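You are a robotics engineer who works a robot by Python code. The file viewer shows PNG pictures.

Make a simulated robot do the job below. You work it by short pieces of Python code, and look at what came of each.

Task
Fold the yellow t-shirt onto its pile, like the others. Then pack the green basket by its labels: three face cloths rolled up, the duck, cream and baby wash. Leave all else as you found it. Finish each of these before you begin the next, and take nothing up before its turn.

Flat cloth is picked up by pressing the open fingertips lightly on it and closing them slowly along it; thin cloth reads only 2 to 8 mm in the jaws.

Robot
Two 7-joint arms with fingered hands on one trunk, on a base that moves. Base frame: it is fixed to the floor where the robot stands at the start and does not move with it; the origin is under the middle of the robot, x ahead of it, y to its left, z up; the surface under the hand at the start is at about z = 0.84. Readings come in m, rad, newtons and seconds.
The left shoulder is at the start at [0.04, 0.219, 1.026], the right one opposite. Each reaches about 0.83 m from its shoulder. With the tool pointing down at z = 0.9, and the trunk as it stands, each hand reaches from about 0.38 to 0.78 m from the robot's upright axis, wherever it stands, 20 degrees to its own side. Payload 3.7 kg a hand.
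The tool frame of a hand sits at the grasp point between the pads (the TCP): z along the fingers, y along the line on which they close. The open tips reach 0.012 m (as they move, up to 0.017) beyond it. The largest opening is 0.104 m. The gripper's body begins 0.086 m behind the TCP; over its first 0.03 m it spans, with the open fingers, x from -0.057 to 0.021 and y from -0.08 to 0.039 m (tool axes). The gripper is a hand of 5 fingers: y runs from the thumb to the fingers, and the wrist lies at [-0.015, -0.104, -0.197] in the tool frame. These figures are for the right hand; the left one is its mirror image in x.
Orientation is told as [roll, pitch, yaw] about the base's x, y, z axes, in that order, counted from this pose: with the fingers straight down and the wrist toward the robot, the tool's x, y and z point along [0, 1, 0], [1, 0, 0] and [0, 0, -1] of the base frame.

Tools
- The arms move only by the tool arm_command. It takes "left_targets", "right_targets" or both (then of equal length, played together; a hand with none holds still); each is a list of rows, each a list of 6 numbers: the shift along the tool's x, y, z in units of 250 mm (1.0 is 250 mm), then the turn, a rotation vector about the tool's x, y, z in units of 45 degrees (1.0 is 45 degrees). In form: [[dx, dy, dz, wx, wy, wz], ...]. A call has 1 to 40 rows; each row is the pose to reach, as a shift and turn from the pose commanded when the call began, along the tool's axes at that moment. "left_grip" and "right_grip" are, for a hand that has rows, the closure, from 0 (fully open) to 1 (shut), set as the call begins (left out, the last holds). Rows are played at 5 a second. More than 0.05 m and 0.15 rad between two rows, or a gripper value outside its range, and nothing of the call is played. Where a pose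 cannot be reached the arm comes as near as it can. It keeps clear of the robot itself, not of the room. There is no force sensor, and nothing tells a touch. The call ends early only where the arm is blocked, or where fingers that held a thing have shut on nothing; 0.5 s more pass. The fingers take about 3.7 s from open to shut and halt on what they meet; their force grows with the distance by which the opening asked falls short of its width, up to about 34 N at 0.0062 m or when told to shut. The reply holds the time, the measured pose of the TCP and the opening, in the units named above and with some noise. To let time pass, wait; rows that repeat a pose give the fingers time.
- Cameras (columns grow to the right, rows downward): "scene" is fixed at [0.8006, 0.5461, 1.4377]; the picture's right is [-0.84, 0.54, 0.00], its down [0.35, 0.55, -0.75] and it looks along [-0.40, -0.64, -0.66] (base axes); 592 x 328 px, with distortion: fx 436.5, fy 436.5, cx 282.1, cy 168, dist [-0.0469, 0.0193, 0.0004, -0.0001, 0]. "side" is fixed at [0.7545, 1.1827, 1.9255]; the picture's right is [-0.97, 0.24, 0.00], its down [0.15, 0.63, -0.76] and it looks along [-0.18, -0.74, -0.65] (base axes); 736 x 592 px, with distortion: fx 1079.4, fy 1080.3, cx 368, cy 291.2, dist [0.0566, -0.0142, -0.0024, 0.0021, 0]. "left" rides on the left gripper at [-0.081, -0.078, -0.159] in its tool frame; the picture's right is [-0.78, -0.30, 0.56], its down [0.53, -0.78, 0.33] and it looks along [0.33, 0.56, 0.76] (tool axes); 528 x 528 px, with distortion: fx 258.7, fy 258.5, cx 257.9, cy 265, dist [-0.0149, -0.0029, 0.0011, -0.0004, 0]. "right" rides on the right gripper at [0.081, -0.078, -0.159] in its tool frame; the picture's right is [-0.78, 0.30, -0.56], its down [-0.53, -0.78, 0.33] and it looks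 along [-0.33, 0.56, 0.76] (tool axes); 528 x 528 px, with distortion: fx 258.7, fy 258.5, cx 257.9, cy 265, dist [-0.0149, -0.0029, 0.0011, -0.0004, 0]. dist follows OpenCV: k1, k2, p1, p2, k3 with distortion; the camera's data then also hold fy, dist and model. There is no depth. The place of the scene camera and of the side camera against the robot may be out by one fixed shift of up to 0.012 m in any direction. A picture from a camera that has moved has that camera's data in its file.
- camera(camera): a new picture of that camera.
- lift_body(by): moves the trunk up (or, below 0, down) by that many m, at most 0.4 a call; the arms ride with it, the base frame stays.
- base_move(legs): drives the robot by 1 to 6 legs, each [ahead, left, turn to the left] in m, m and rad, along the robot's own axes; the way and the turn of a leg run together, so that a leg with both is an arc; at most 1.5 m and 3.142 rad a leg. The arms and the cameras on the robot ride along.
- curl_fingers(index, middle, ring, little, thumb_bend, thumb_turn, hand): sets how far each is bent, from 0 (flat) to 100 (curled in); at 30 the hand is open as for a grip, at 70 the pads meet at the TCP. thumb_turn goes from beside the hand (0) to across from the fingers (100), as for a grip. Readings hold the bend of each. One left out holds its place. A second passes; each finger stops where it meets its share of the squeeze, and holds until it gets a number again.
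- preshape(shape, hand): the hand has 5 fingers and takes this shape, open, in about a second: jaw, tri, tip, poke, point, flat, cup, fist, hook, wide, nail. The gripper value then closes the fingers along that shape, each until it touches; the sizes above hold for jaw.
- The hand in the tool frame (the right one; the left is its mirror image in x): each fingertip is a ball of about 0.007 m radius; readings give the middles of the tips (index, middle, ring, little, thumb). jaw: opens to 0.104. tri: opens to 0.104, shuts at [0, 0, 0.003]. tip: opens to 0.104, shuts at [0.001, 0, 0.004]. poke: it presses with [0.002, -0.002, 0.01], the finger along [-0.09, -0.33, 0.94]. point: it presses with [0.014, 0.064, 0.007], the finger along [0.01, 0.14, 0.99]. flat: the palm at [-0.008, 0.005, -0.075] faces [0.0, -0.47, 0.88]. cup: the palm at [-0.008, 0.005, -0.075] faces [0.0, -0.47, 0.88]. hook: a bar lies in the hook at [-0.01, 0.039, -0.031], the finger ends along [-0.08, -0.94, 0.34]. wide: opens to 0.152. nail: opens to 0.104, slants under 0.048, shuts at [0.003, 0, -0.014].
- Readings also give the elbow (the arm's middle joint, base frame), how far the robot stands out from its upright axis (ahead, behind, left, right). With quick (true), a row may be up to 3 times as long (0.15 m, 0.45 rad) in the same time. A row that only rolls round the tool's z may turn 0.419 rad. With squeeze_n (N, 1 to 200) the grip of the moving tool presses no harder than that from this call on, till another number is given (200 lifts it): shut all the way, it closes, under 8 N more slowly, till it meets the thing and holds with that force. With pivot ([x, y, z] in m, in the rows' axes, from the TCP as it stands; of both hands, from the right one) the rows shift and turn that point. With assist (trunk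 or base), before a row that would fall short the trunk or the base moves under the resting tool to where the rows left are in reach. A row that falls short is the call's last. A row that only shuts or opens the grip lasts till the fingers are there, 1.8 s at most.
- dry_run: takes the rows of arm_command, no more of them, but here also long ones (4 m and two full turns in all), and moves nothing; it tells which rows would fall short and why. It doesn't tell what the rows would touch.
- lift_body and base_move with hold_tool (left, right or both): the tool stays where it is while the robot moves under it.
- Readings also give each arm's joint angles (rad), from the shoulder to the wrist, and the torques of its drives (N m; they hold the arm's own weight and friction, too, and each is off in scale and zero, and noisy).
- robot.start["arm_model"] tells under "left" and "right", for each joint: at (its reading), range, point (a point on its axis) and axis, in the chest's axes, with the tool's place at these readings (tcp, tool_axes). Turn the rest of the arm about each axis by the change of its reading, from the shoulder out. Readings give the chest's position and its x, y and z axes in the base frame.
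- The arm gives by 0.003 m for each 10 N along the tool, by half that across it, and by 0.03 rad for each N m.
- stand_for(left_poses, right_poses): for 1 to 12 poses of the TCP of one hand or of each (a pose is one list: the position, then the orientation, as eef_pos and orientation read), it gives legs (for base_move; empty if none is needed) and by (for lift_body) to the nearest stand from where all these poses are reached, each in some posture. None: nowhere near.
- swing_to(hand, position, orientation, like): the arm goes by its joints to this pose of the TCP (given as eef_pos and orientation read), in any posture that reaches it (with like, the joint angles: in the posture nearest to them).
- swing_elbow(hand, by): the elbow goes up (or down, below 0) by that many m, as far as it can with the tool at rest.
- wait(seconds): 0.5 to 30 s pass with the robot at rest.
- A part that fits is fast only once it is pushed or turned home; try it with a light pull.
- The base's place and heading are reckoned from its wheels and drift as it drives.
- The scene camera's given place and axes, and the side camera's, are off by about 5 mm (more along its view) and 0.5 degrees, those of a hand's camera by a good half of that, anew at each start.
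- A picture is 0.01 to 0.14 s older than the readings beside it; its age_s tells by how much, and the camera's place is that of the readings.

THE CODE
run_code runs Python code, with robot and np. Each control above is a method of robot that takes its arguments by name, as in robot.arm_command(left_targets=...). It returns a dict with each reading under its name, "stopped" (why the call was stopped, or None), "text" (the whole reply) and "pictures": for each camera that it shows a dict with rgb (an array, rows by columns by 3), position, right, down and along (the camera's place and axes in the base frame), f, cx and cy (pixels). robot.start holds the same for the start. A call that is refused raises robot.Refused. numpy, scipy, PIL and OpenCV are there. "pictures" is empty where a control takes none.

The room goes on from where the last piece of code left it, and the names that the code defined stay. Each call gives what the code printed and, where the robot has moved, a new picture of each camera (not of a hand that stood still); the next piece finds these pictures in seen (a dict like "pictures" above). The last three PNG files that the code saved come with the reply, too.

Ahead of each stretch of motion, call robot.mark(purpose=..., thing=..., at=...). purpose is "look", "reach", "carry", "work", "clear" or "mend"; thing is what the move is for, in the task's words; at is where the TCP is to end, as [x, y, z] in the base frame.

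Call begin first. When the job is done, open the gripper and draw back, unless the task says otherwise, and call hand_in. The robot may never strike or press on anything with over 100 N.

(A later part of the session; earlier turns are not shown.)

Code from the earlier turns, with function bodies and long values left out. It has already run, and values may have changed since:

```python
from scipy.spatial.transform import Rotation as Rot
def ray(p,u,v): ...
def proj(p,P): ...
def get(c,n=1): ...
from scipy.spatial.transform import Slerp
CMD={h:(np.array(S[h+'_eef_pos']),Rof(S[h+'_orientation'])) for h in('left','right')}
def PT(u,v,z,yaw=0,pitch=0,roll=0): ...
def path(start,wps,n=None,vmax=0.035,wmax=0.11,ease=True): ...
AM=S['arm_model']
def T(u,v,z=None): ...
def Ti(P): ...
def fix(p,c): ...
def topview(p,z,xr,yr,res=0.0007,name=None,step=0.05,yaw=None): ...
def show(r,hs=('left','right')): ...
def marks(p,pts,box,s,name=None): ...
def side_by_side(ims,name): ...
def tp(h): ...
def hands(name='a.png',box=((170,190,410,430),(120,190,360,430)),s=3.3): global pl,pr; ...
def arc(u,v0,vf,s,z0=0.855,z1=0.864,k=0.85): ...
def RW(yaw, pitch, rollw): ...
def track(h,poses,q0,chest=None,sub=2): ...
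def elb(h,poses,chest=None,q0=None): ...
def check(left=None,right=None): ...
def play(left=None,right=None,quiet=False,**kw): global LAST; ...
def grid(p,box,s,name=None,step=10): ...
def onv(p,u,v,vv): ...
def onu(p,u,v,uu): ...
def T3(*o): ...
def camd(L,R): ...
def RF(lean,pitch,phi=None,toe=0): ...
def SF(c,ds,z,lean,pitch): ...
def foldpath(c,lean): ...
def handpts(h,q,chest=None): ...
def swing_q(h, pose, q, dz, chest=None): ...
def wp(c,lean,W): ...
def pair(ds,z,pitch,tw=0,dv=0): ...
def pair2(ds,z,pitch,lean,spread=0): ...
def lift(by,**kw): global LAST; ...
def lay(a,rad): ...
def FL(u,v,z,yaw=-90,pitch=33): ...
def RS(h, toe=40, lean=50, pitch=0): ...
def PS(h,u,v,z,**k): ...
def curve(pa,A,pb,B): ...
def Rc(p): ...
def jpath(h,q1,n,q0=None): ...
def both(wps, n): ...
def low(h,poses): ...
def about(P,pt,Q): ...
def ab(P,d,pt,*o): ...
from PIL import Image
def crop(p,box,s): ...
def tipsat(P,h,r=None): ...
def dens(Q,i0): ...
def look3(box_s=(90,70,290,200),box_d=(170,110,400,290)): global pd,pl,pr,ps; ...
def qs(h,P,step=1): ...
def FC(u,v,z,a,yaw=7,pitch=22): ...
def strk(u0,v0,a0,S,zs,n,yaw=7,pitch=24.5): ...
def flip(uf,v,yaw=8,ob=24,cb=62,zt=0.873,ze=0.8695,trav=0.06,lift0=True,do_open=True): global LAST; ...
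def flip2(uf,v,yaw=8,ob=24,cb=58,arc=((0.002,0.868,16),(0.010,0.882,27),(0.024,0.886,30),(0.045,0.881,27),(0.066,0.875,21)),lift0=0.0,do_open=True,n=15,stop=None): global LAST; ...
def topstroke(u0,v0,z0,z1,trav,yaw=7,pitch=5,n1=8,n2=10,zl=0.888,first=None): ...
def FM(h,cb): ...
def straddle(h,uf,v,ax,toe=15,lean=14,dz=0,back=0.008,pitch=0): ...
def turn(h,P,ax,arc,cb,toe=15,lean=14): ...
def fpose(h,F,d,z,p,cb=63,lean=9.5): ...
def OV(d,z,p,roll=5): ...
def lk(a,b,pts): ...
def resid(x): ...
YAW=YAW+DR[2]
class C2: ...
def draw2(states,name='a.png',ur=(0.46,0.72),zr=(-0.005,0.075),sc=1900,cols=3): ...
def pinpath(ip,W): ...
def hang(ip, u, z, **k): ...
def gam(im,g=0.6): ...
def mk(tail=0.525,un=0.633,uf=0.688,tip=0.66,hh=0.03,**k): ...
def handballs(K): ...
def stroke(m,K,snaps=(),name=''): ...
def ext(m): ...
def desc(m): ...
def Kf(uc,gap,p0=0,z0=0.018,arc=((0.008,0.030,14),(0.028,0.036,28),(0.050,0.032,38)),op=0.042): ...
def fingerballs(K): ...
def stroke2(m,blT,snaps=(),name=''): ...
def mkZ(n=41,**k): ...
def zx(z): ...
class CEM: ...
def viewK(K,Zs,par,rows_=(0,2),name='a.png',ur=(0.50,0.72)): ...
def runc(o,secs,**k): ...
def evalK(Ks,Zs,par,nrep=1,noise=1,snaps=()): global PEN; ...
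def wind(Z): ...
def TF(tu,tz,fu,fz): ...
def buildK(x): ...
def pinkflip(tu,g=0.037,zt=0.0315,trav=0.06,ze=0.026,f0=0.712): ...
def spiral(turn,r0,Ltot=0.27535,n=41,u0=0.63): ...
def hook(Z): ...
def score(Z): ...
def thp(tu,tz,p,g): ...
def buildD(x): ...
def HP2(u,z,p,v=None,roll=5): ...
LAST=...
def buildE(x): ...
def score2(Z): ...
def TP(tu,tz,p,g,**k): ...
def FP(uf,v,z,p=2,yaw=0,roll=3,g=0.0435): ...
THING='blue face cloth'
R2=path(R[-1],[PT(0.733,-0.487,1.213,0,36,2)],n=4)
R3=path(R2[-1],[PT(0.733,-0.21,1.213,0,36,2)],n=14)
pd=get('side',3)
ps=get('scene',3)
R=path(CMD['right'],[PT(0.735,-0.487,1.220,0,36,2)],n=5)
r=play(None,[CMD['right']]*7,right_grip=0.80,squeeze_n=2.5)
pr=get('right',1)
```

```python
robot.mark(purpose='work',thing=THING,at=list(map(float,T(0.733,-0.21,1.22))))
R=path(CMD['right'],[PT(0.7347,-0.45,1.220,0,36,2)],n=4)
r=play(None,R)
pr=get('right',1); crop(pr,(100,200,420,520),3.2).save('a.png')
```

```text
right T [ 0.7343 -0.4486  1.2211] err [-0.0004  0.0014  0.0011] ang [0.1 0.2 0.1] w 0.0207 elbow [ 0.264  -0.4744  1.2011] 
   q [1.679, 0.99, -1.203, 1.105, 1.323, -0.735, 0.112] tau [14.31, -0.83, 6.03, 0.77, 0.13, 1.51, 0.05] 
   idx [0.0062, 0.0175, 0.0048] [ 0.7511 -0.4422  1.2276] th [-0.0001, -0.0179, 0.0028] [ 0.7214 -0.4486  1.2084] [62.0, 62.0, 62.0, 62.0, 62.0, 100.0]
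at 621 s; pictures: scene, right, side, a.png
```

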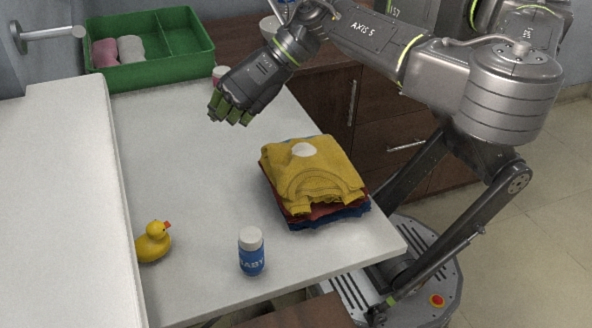

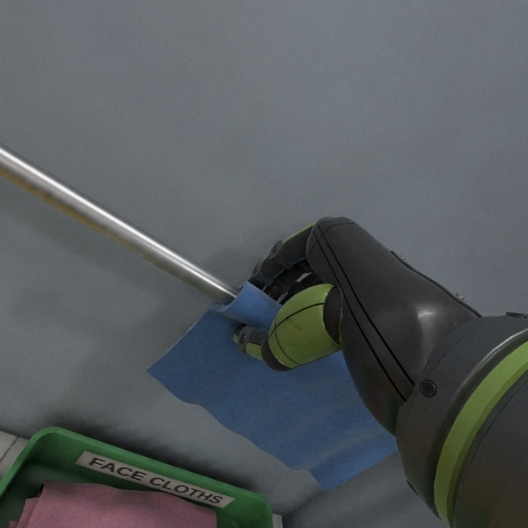

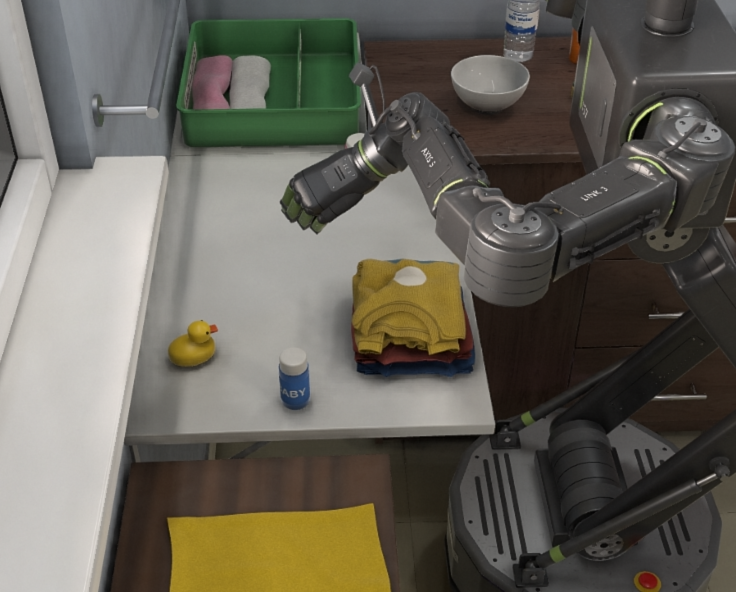

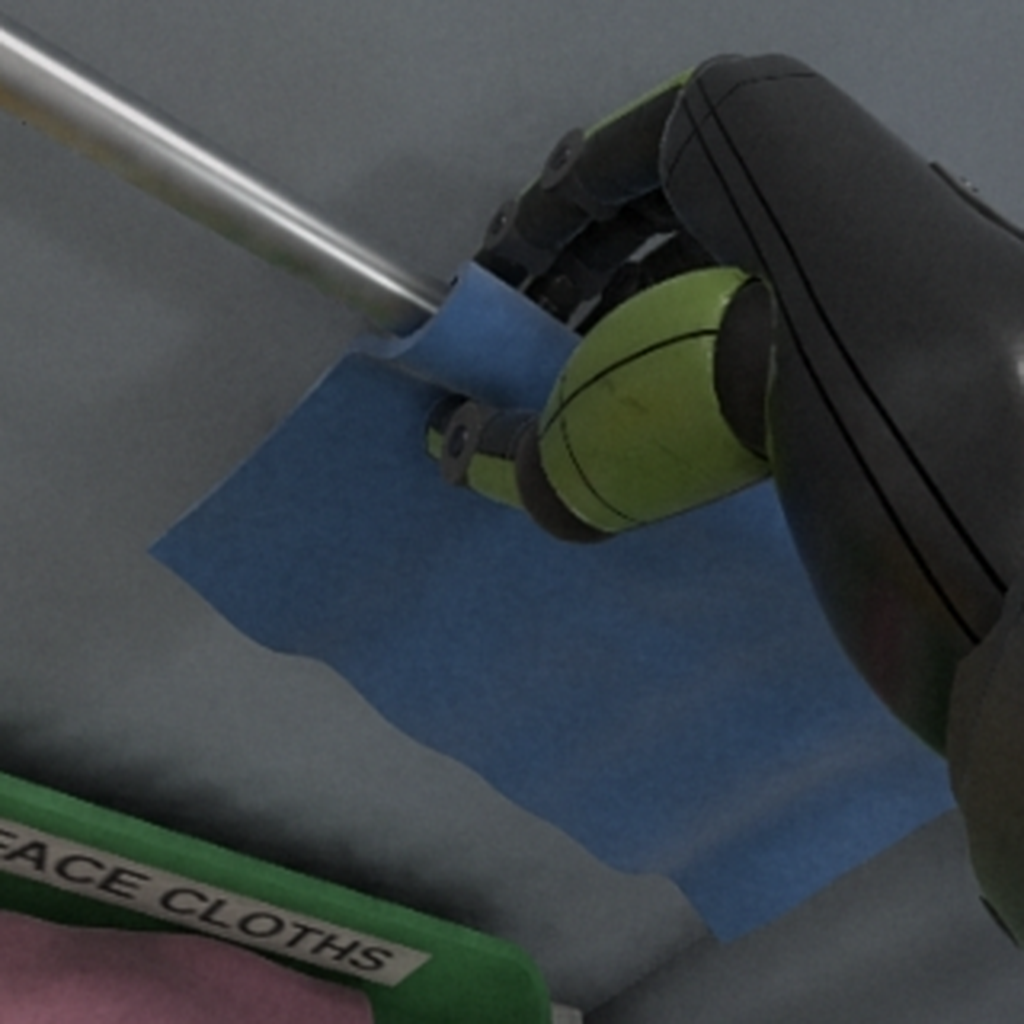

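```python
R=path(CMD['right'],[PT(0.733,-0.19,1.220,0,36,2)],n=16)
if check(None,R): r=play(None,R)
pr=get('right',1); prA=pr; pl=get('left',1); pd=get('side',2); crop(pr,(100,200,420,520),3.2).save('a.png')
```

```text
right elbow lowest [ 0.2667 -0.4763  1.1991] last [ 0.3364 -0.4022  1.2116] v range -0.4763 -0.4022 wrist last [ 0.5329 -0.2118  1.3176] maxerr 0.0000 q [ 1.7   0.66 -1.29  1.48  0.7  -1.04  0.94]
every row is in reach
right T [ 0.7337 -0.1884  1.2202] err [0.0007 0.0016 0.0002] ang [ 0.   0.  -0.1] w 0.0215 elbow [ 0.3339 -0.4004  1.2121] 
   q [1.695, 0.667, -1.279, 1.48, 0.7, -1.042, 0.934] tau [15.44, 0.71, 6.41, -0.19, -1.0, 0.83, 0.11] 
   idx [0.0062, 0.0175, 0.0048] [ 0.7506 -0.182   1.2268] th [-0.0001, -0.0179, 0.0028] [ 0.7209 -0.1883  1.2074] [62.0, 62.0, 62.0, 62.0, 62.0, 100.0]
at 628 s; pictures: scene, right, side, a.png
```

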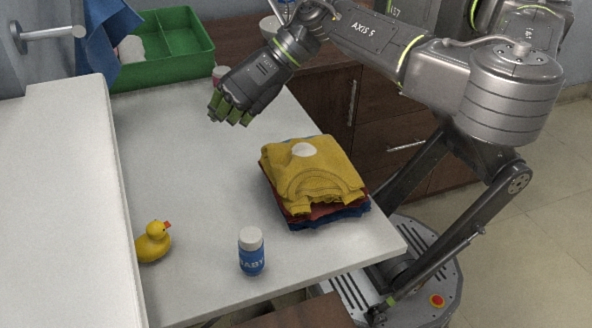

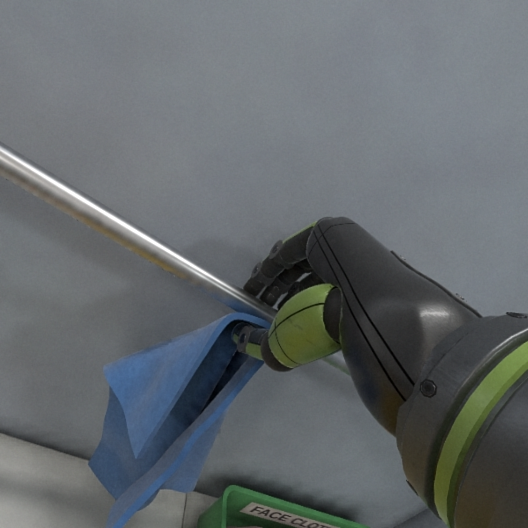

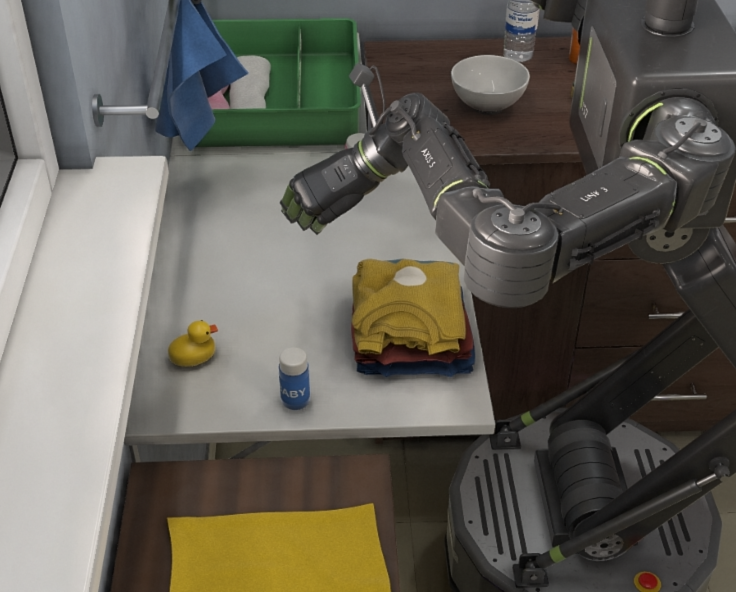

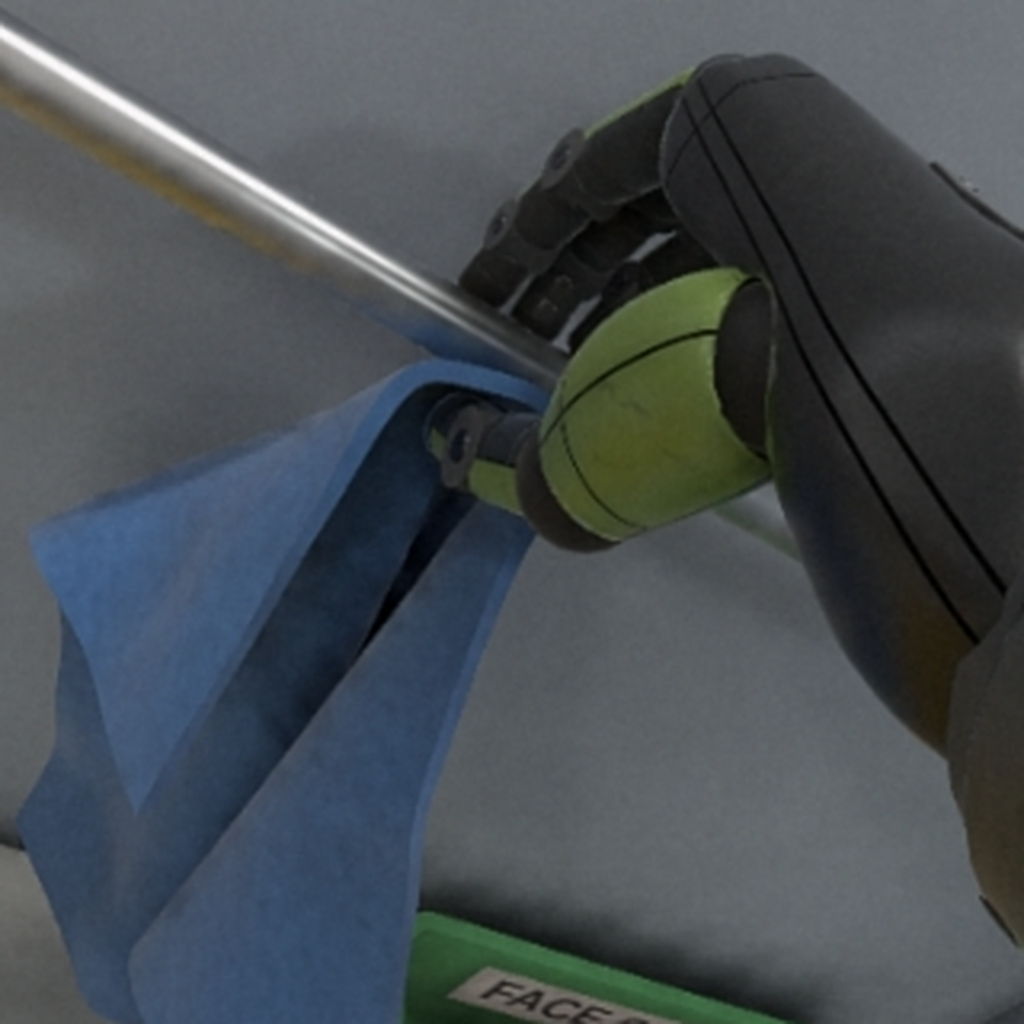

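```python
ps=get('scene',2); pd=get('side',2); pl=get('left',1); pr=get('right',1)
side_by_side([gam(grid(ps,(50,0,170,120),7),0.8),gam(grid(pd,(140,0,270,160),5.5),0.8)],'a.png')
gam(grid(pr,(60,250,340,528),4),0.8).save('b.png')
Image.fromarray(np.hstack([pl['rgb'],pr['rgb']]).astype(np.uint8)).resize((1584,792),Image.LANCZOS).save('h.png')
print(np.abs(pr['rgb'].astype(float)-prA['rgb'].astype(float)).mean())
```

```text
3.0213869279920416
at 634 s; pictures: a.png, b.png, h.png
```

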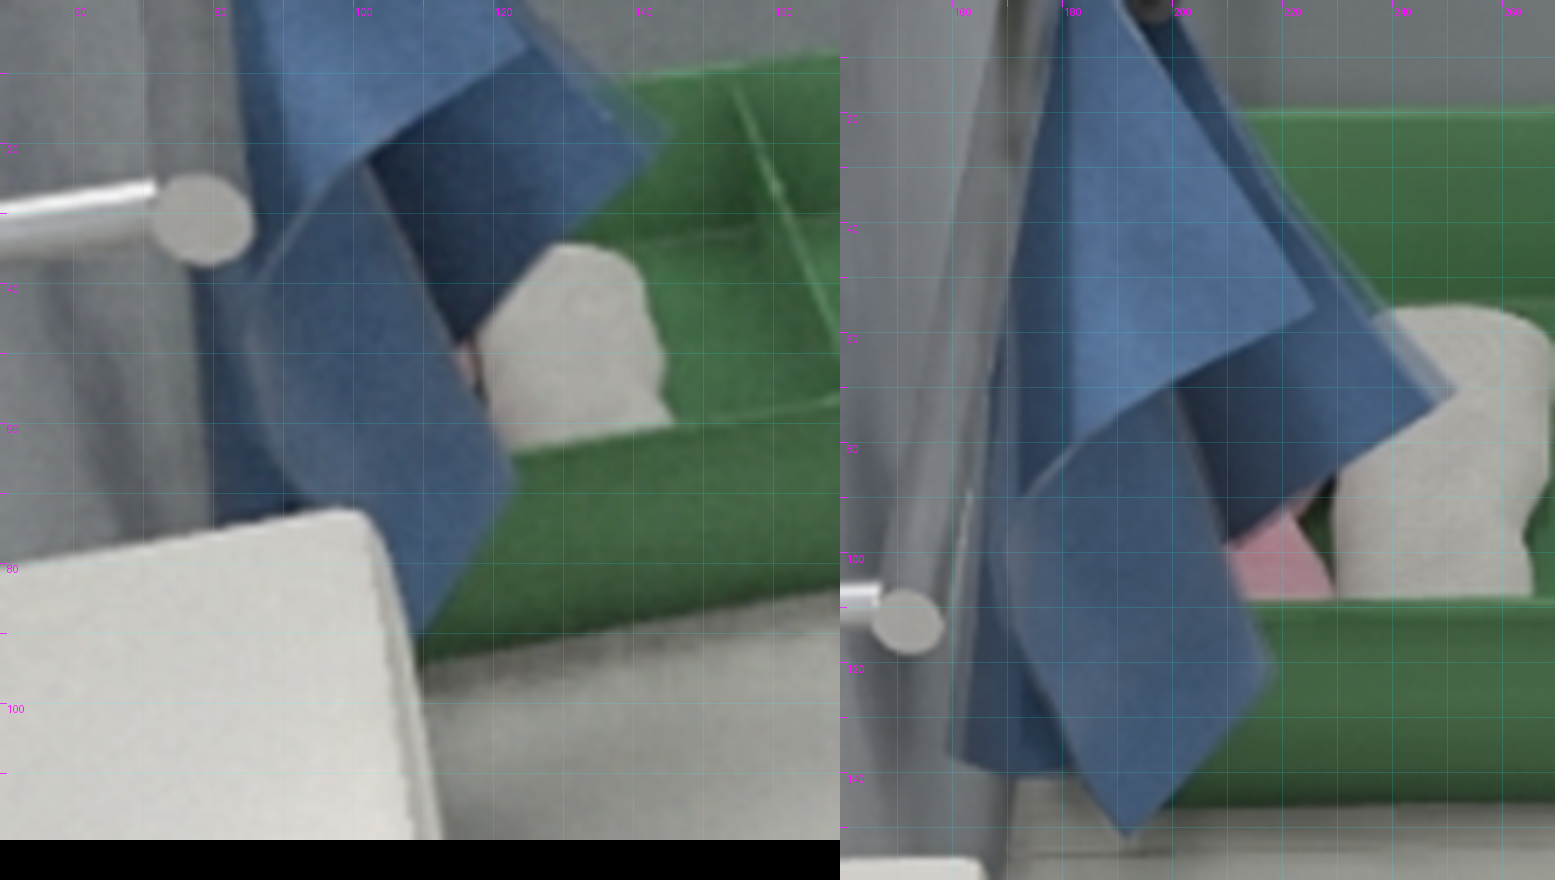

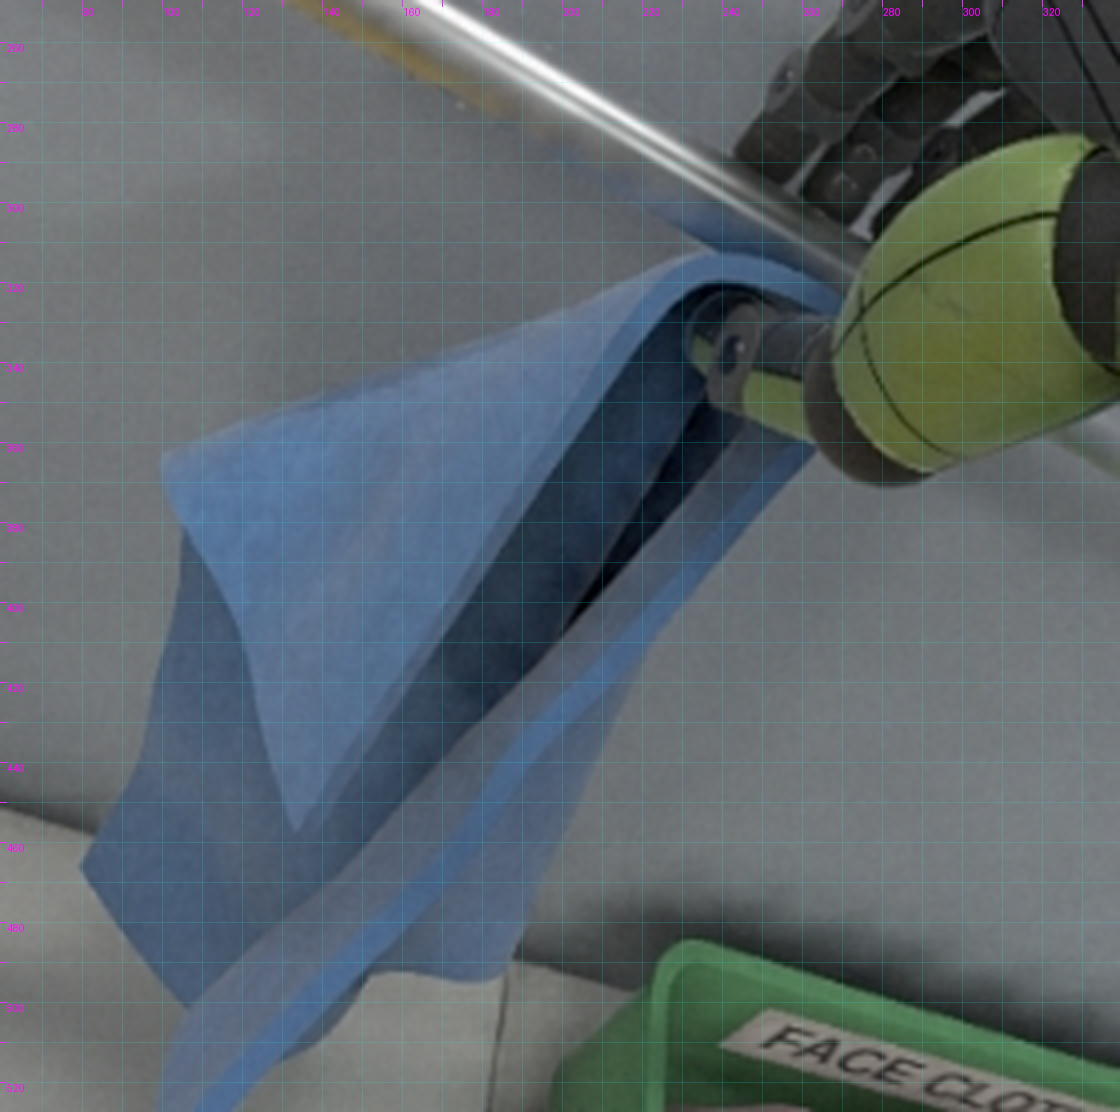

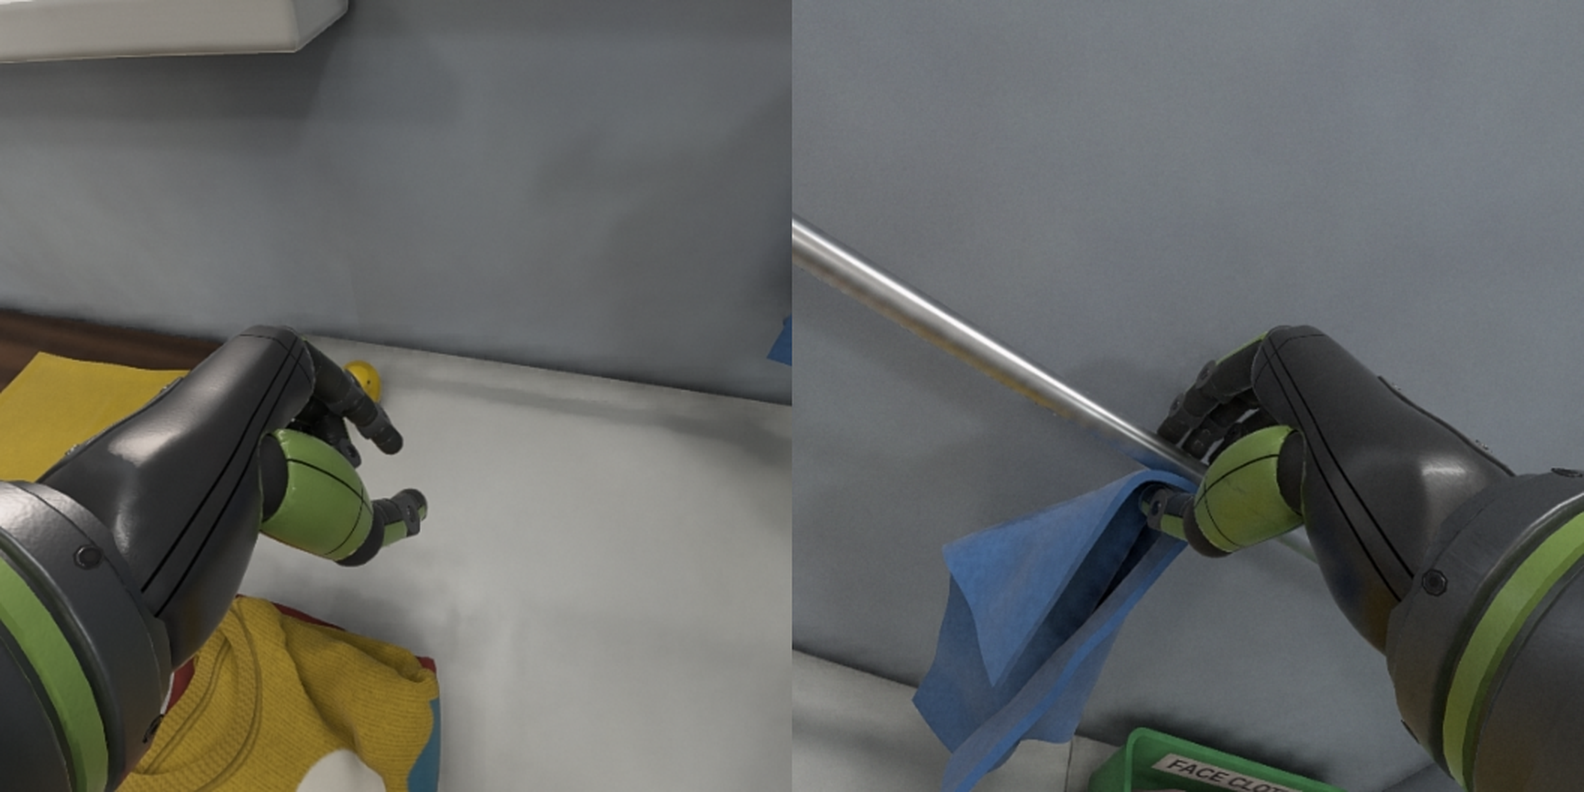

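```python
A_=T3((pd,225.5,56),(ps,125,6),(pr,133.5,457)); print('A',A_)
B_=T3((pd,251,70.5),(ps,145,18)); print('B',B_, proj(pr,T(*B_[0])))
print('AC bend',T3((pr,100,364),(pd,183,79),(ps,92,29)),T3((pr,100,364),(pd,172,92),(ps,86,41)))
print('C',T3((pd,192,152),(pr,80,466)),T3((pd,192,152),(ps,107,93)))
print('CD bend',T3((pd,218,122),(ps,123,69)))
print('wall side',T3((pd,159,136),(pr,186,493)),T3((pd,159,136),(pr,80,466)))
th0=np.array([0.7235,-0.1883,1.213]); print(np.linalg.norm(A_[0]-th0),np.linalg.norm(B_[0]-th0))
print(np.round(AM['left']['range'],2).tolist(), LAST['left_joint angles'])
print(np.round(AM['right']['range'],2).tolist())
```

```text
A (array([ 0.6649, -0.1609,  1.1322]), [0.0008, 0.0007, 0.0003])
B (array([ 0.631 , -0.1793,  1.097 ]), [0.001, 0.001]) [[114.78321728 566.12509575]]
AC bend (array([ 0.728 , -0.1187,  1.1159]), [0.001, 0.0021, 0.0022]) (array([ 0.7452, -0.1189,  1.095 ]), [0.001, 0.001, 0.0006])
C (array([ 0.7326, -0.157 ,  0.9653]), [0.0001, 0.0001]) (array([ 0.741 , -0.208 ,  0.9327]), [0.0007, 0.0007])
CD bend (array([ 0.697 , -0.2482,  0.9634]), [0.0004, 0.0004])
wall side (array([ 0.7982, -0.3298,  0.8768]), [0.018, 0.018]) (array([ 0.7568, -0.1597,  0.98  ]), [0.0284, 0.0284])
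0.1035053621799373 0.14863798303260184
[[-1.15, 2.97], [-0.4, 2.57], [-2.57, 2.57], [0.03, 2.51], [-2.86, 2.86], [-2.01, 2.01], [-3.0, 3.0]] [1.696, 0.744, -1.655, 2.124, 0.829, -1.351, 2.234]
[[-1.15, 2.97], [-0.4, 2.57], [-2.57, 2.57], [0.03, 2.51], [-2.86, 2.86], [-2.01, 2.01], [-3.0, 3.0]]
at 634 s; pictures: none, as the robot has not moved
```

```python
print('BD edge',T3((pd,209,98),(ps,114.5,48.5)))
def Tv(d):
    c_,s_=np.cos(YAW),np.sin(YAW); return np.array([c_*d[0]-s_*d[1],s_*d[0]+c_*d[1],d[2]],float)
def QYZ(y,z):
    z=Tv(z); z/=np.linalg.norm(z); y=Tv(y); y-=z*(y@z); y/=np.linalg.norm(y); return np.c_[np.cross(y,z),y,z]
QB=QYZ((-0.33,-0.94,0.05),(0.93,-0.33,-0.15))
PB=T(*B_[0]); pre=(PB-0.05*QB[:,2],QB)
mid=(T(0.555,0.02,1.05),Slerp([0,1],Rot.from_matrix([CMD['left'][1],QB]))(0.55).as_matrix())
print(np.degrees(Rot.from_matrix(CMD['left'][1].T@QB).magnitude()))
L=path(CMD['left'],[mid,pre],n=24)
qs('left',L,3); print(camd(L,[CMD['right']]*len(L)))
print(np.array([Ti(p+q@[-0.081,-0.078,-0.159]) for p,q in L[::3]]).round(2).tolist())
check(L+path(pre,[(PB+0.02*QB[:,2],QB)],n=4))
```

```text
BD edge (array([ 0.703 , -0.2116,  1.0306]), [0.0003, 0.0003])
156.64881128252213
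[ 1.7   0.74 -1.68  2.14  0.77 -1.35  2.2 ] [0.32 0.42 1.2 ] 0.0
[ 1.72  0.71 -1.76  2.2   0.57 -1.36  2.09] [0.33 0.41 1.21] 0.0
[ 1.75  0.66 -1.87  2.23  0.35 -1.36  1.95] [0.33 0.4  1.22] 0.0
[ 1.79  0.6  -1.98  2.24  0.11 -1.32  1.79] [0.34 0.38 1.22] 0.0
[ 1.83  0.54 -2.11  2.22 -0.12 -1.24  1.61] [0.35 0.36 1.24] 0.0
[ 1.9   0.44 -2.19  2.14 -0.28 -1.11  1.46] [0.36 0.34 1.26] 0.0
[ 1.97  0.3  -2.24  2.02 -0.37 -0.95  1.34] [0.36 0.3  1.28] 0.0
[ 2.03  0.17 -2.25  1.87 -0.44 -0.77  1.27] [0.36 0.26 1.3 ] 0.0
[0.23 0.23 0.23 0.24 0.25 0.26 0.27 0.28 0.29 0.31 0.32 0.33 0.34 0.35
 0.36 0.36 0.36 0.35 0.35 0.34 0.33 0.32 0.31 0.3 ]
[[0.46, 0.05, 1.2], [0.43, 0.03, 1.18], [0.4, 0.01, 1.15], [0.37, 0.0, 1.11], [0.36, 0.0, 1.06], [0.37, 0.0, 1.04], [0.39, -0.01, 1.03], [0.43, -0.02, 1.03]]
left elbow lowest [0.3223 0.4156 1.2041] last [0.3803 0.2096 1.2655] v range 0.2096 0.4156 wrist last [ 0.5024 -0.0222  1.1333] maxerr 0.0000 q [ 1.9   0.03 -2.18  1.41 -0.7  -0.44  1.36]
every row is in reach
at 638 s; pictures: scene, side
```

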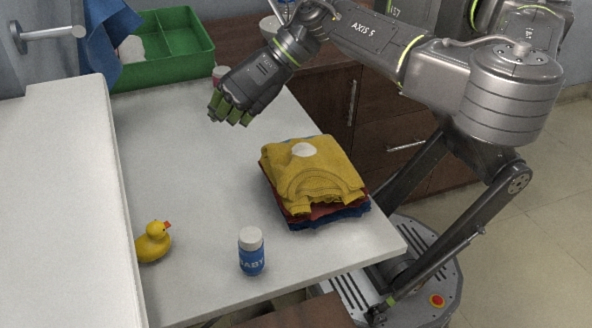

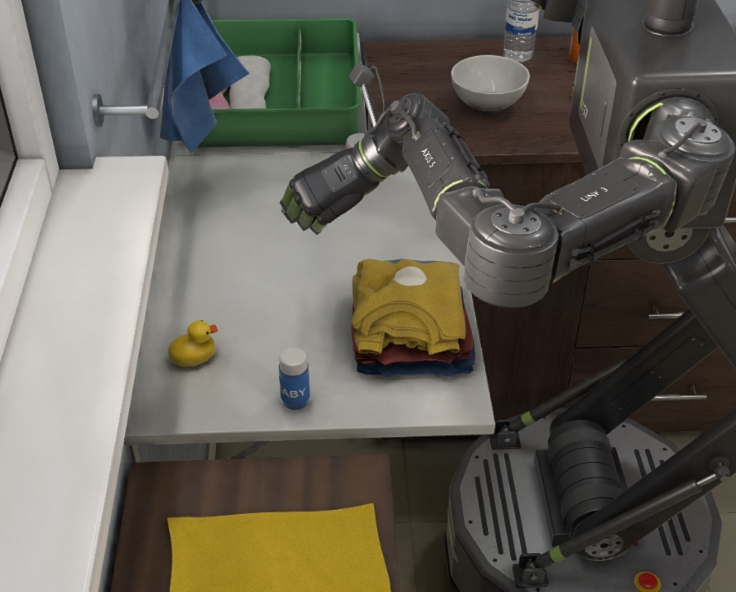

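```python
robot.mark(purpose='mend',thing=THING,at=list(map(float,PB+0.02*QB[:,2])))
r=play(L,None,left_grip=0.72,squeeze_n=200)
ps=get('scene',2); pd=get('side',2); pl=get('left',1); pr=get('right',1)
side_by_side([gam(grid(ps,(50,0,220,120),5),0.8),gam(grid(pd,(140,0,320,160),4.5),0.8)],'a.png')
gam(grid(pl,(120,130,440,450),3.4),0.8).save('b.png')
print(proj(pl,PB),proj(pl,T(*A_[0])),proj(pl,T(0.703,-0.2116,1.0306)))
```

```text
left T [ 0.5849 -0.1621  1.1044] err [ 0.0005  0.0006 -0.0001] ang [-0.   0.1  0.2] w 0.0314 elbow [0.3721 0.2575 1.2759] 
   q [1.934, 0.176, -2.087, 1.759, -0.398, -0.564, 0.958] tau [9.1, 2.52, 7.86, -2.11, -0.52, -0.66, -0.19] 
   idx [-0.0006, 0.0223, 0.0031] [ 0.5805 -0.1842  1.1045] th [-0.0005, -0.0212, 0.003] [ 0.5945 -0.1431  1.1024] [59.0, 93.0, 95.0, 96.0, 59.0, 100.0]
[[292.86579479 323.7318565 ]] [[278.10640846 372.36104771]] [[369.41311348 310.53914896]]
at 647 s; pictures: scene, left, side, a.png, b.png
```

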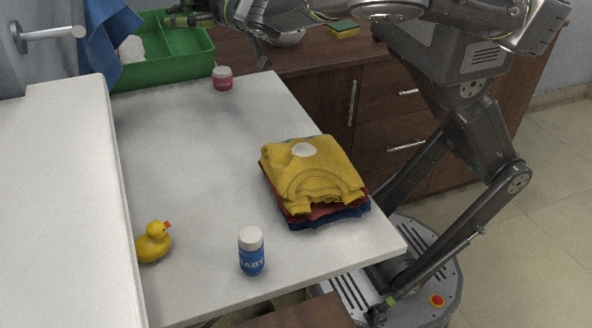

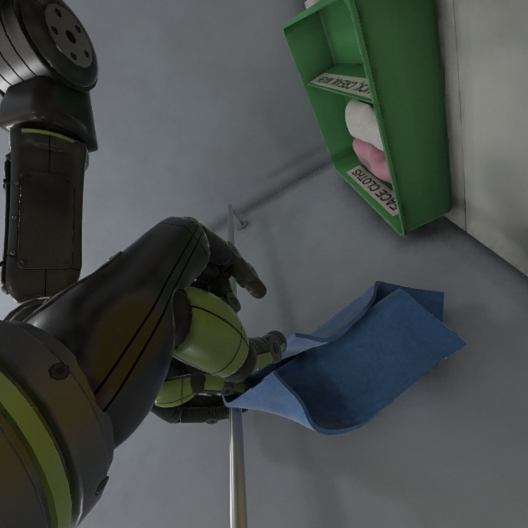

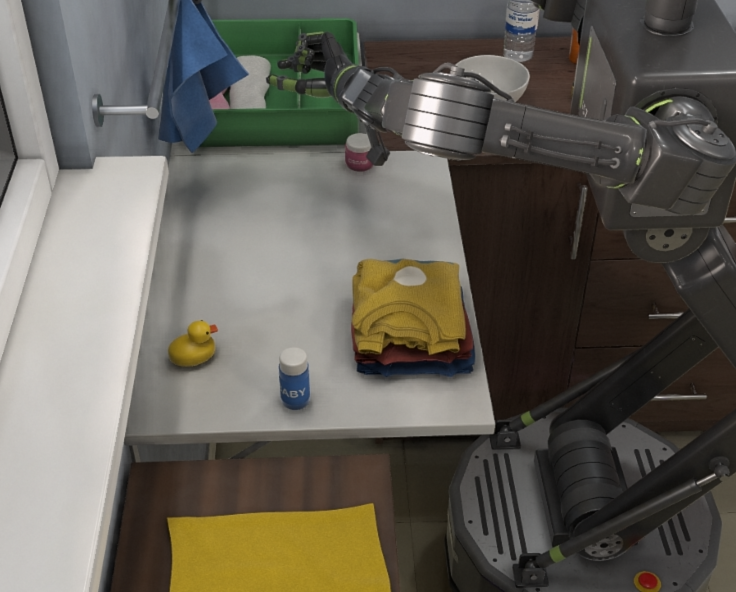

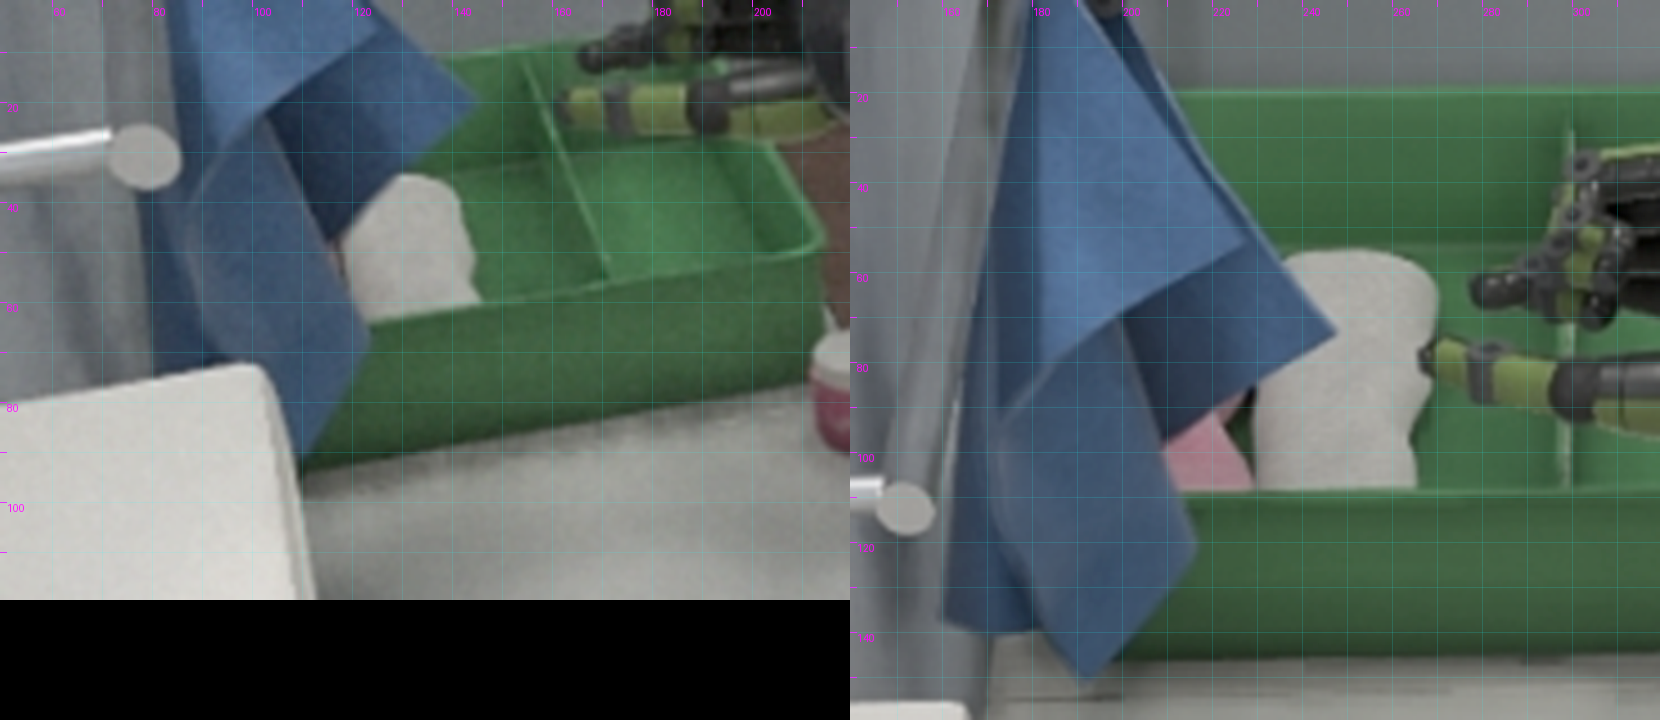

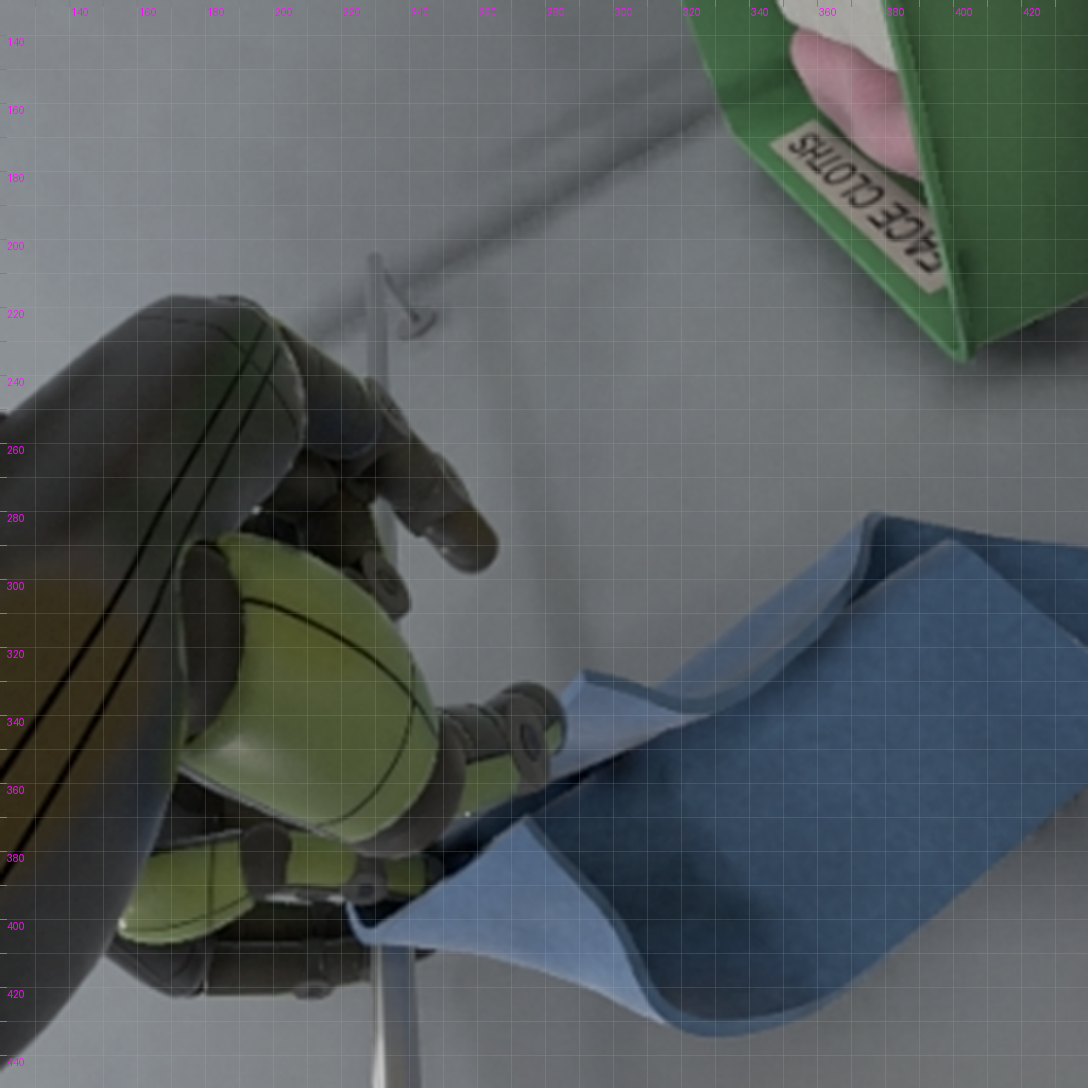

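```python
ps=get('scene',1); pd=get('side',1); pl=get('left',1); pr=get('right',1)
B_=T3((pd,247.7,73.3),(ps,145,19.5),(pl,291.5,329)); print('B',B_)
def online(pa,px,pb,q0,q1):
    o,r_=ray(pa,*px); o0,r0=ray(pb,*q0); _,r1=ray(pb,*q1); n_=np.cross(r0,r1); return Ti(o+r_*((o0-o)@n_)/(r_@n_))
for px in ((291.5,329),(305,333),(322,337),(345,326),(365,306),(374,284)): print(px,online(pl,px,pd,(247.7,73.3),(209,98)))
print('upper edge',[online(pr,px,pd,(247.7,73.3),(222,42)) for px in ((110,527),(150,485),(180,445),(220,405))])
print('A',T3((pd,227.5,53),(ps,125,5),(pl,274.5,370)))
gam(grid(pr,(60,250,340,528),3.5),0.8).save('b.png')
side_by_side([gam(grid(pl,(250,270,400,400),6),0.8),gam(grid(pd,(190,20,290,110),8),0.8)],'a.png')
```

```text
B (array([ 0.633 , -0.1735,  1.0973]), [0.0031, 0.0005, 0.003])
(291.5, 329) [ 0.6292 -0.1733  1.0988]
(305, 333) [ 0.6412 -0.1728  1.0912]
(322, 337) [ 0.6568 -0.1729  1.0808]
(345, 326) [ 0.6775 -0.1883  1.0594]
(365, 306) [ 0.6976 -0.2152  1.0326]
(374, 284) [ 0.7074 -0.2455  1.011 ]
upper edge [array([ 0.6417, -0.1681,  1.1084]), array([ 0.6573, -0.1785,  1.1252]), array([ 0.6723, -0.1843,  1.1442]), array([ 0.6924, -0.1988,  1.1651])]
A (array([ 0.663 , -0.1634,  1.1344]), [0.0011, 0.0012, 0.0003])
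at 649 s; pictures: b.png, a.png
```

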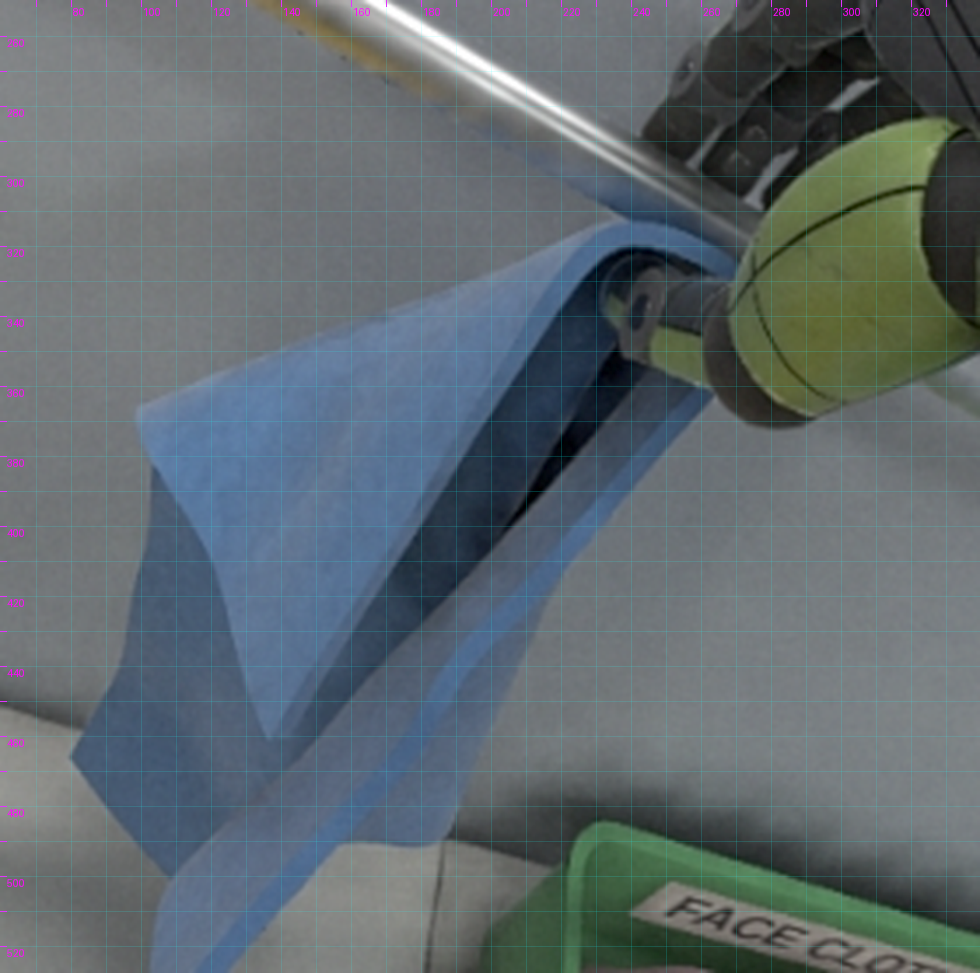

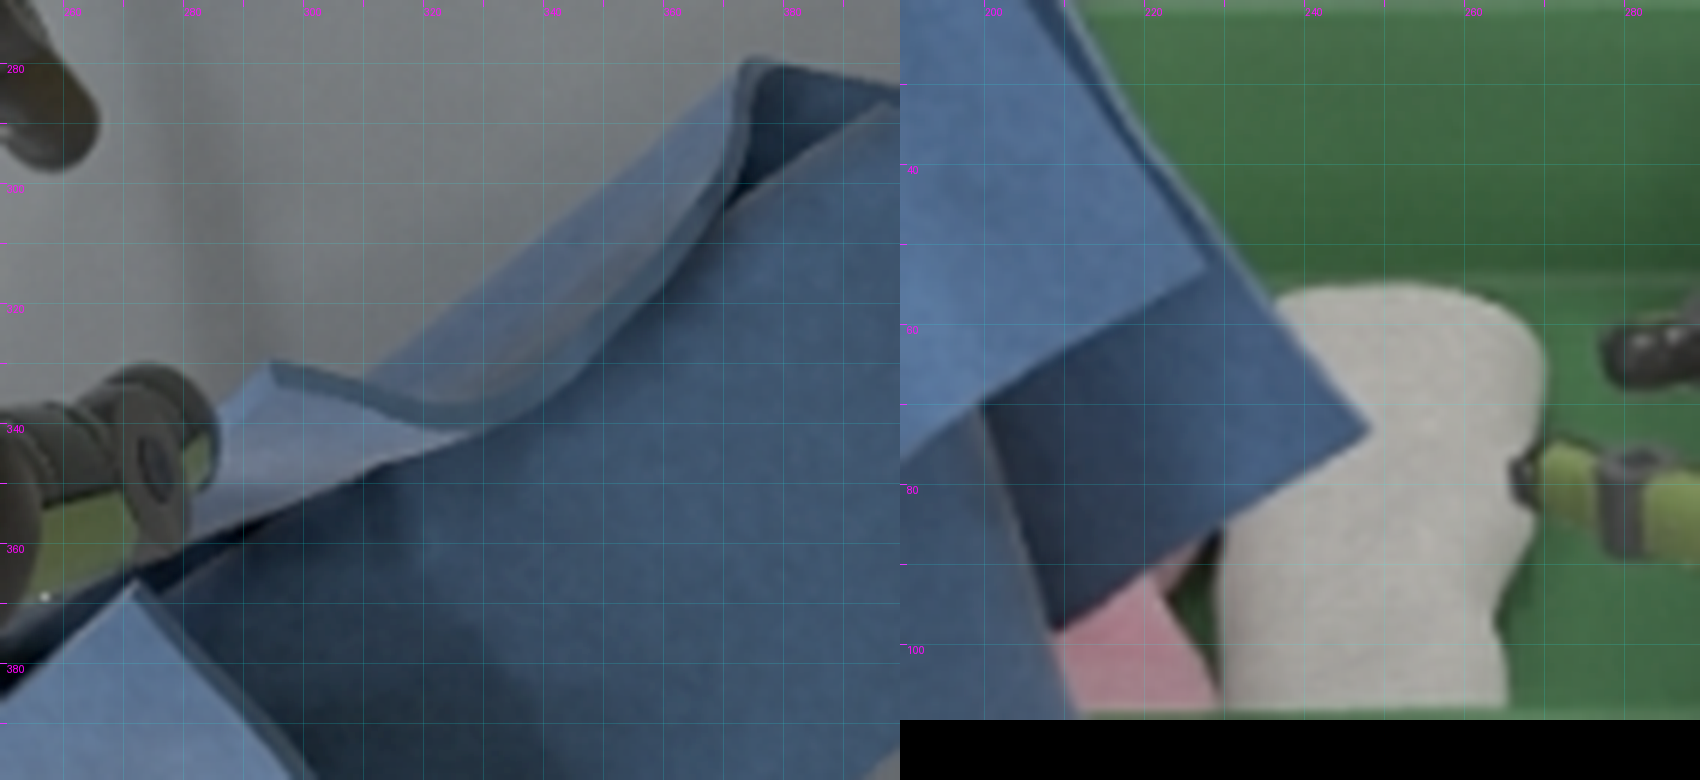

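```python
L=path(CMD['left'],[(T(0.625,-0.172,1.102),QB),(T(0.652,-0.175,1.101),QB)],n=6)
r=play(L,None)
ps=get('scene',1); pd=get('side',1); pl=get('left',1); pr=get('right',1)
side_by_side([gam(crop(pl,(170,220,390,440),4),0.8),gam(crop(pd,(170,0,300,120),7),0.8)],'a.png')
```

```text
left T [ 0.6523 -0.174   1.1009] err [ 0.0003  0.001  -0.0001] ang [-0.1  0.3  0.2] w 0.0314 elbow [0.3858 0.245  1.2328] 
   q [1.784, 0.14, -1.974, 1.443, -0.541, -0.332, 0.995] tau [10.93, 1.93, 8.09, -1.66, -0.03, -0.69, -0.26] 
   idx [-0.0006, 0.0223, 0.0031] [ 0.6479 -0.1961  1.101 ] th [-0.0005, -0.0212, 0.003] [ 0.6619 -0.1549  1.0988] [59.0, 93.0, 95.0, 96.0, 59.0, 100.0]
at 653 s; pictures: scene, left, side, a.png
```

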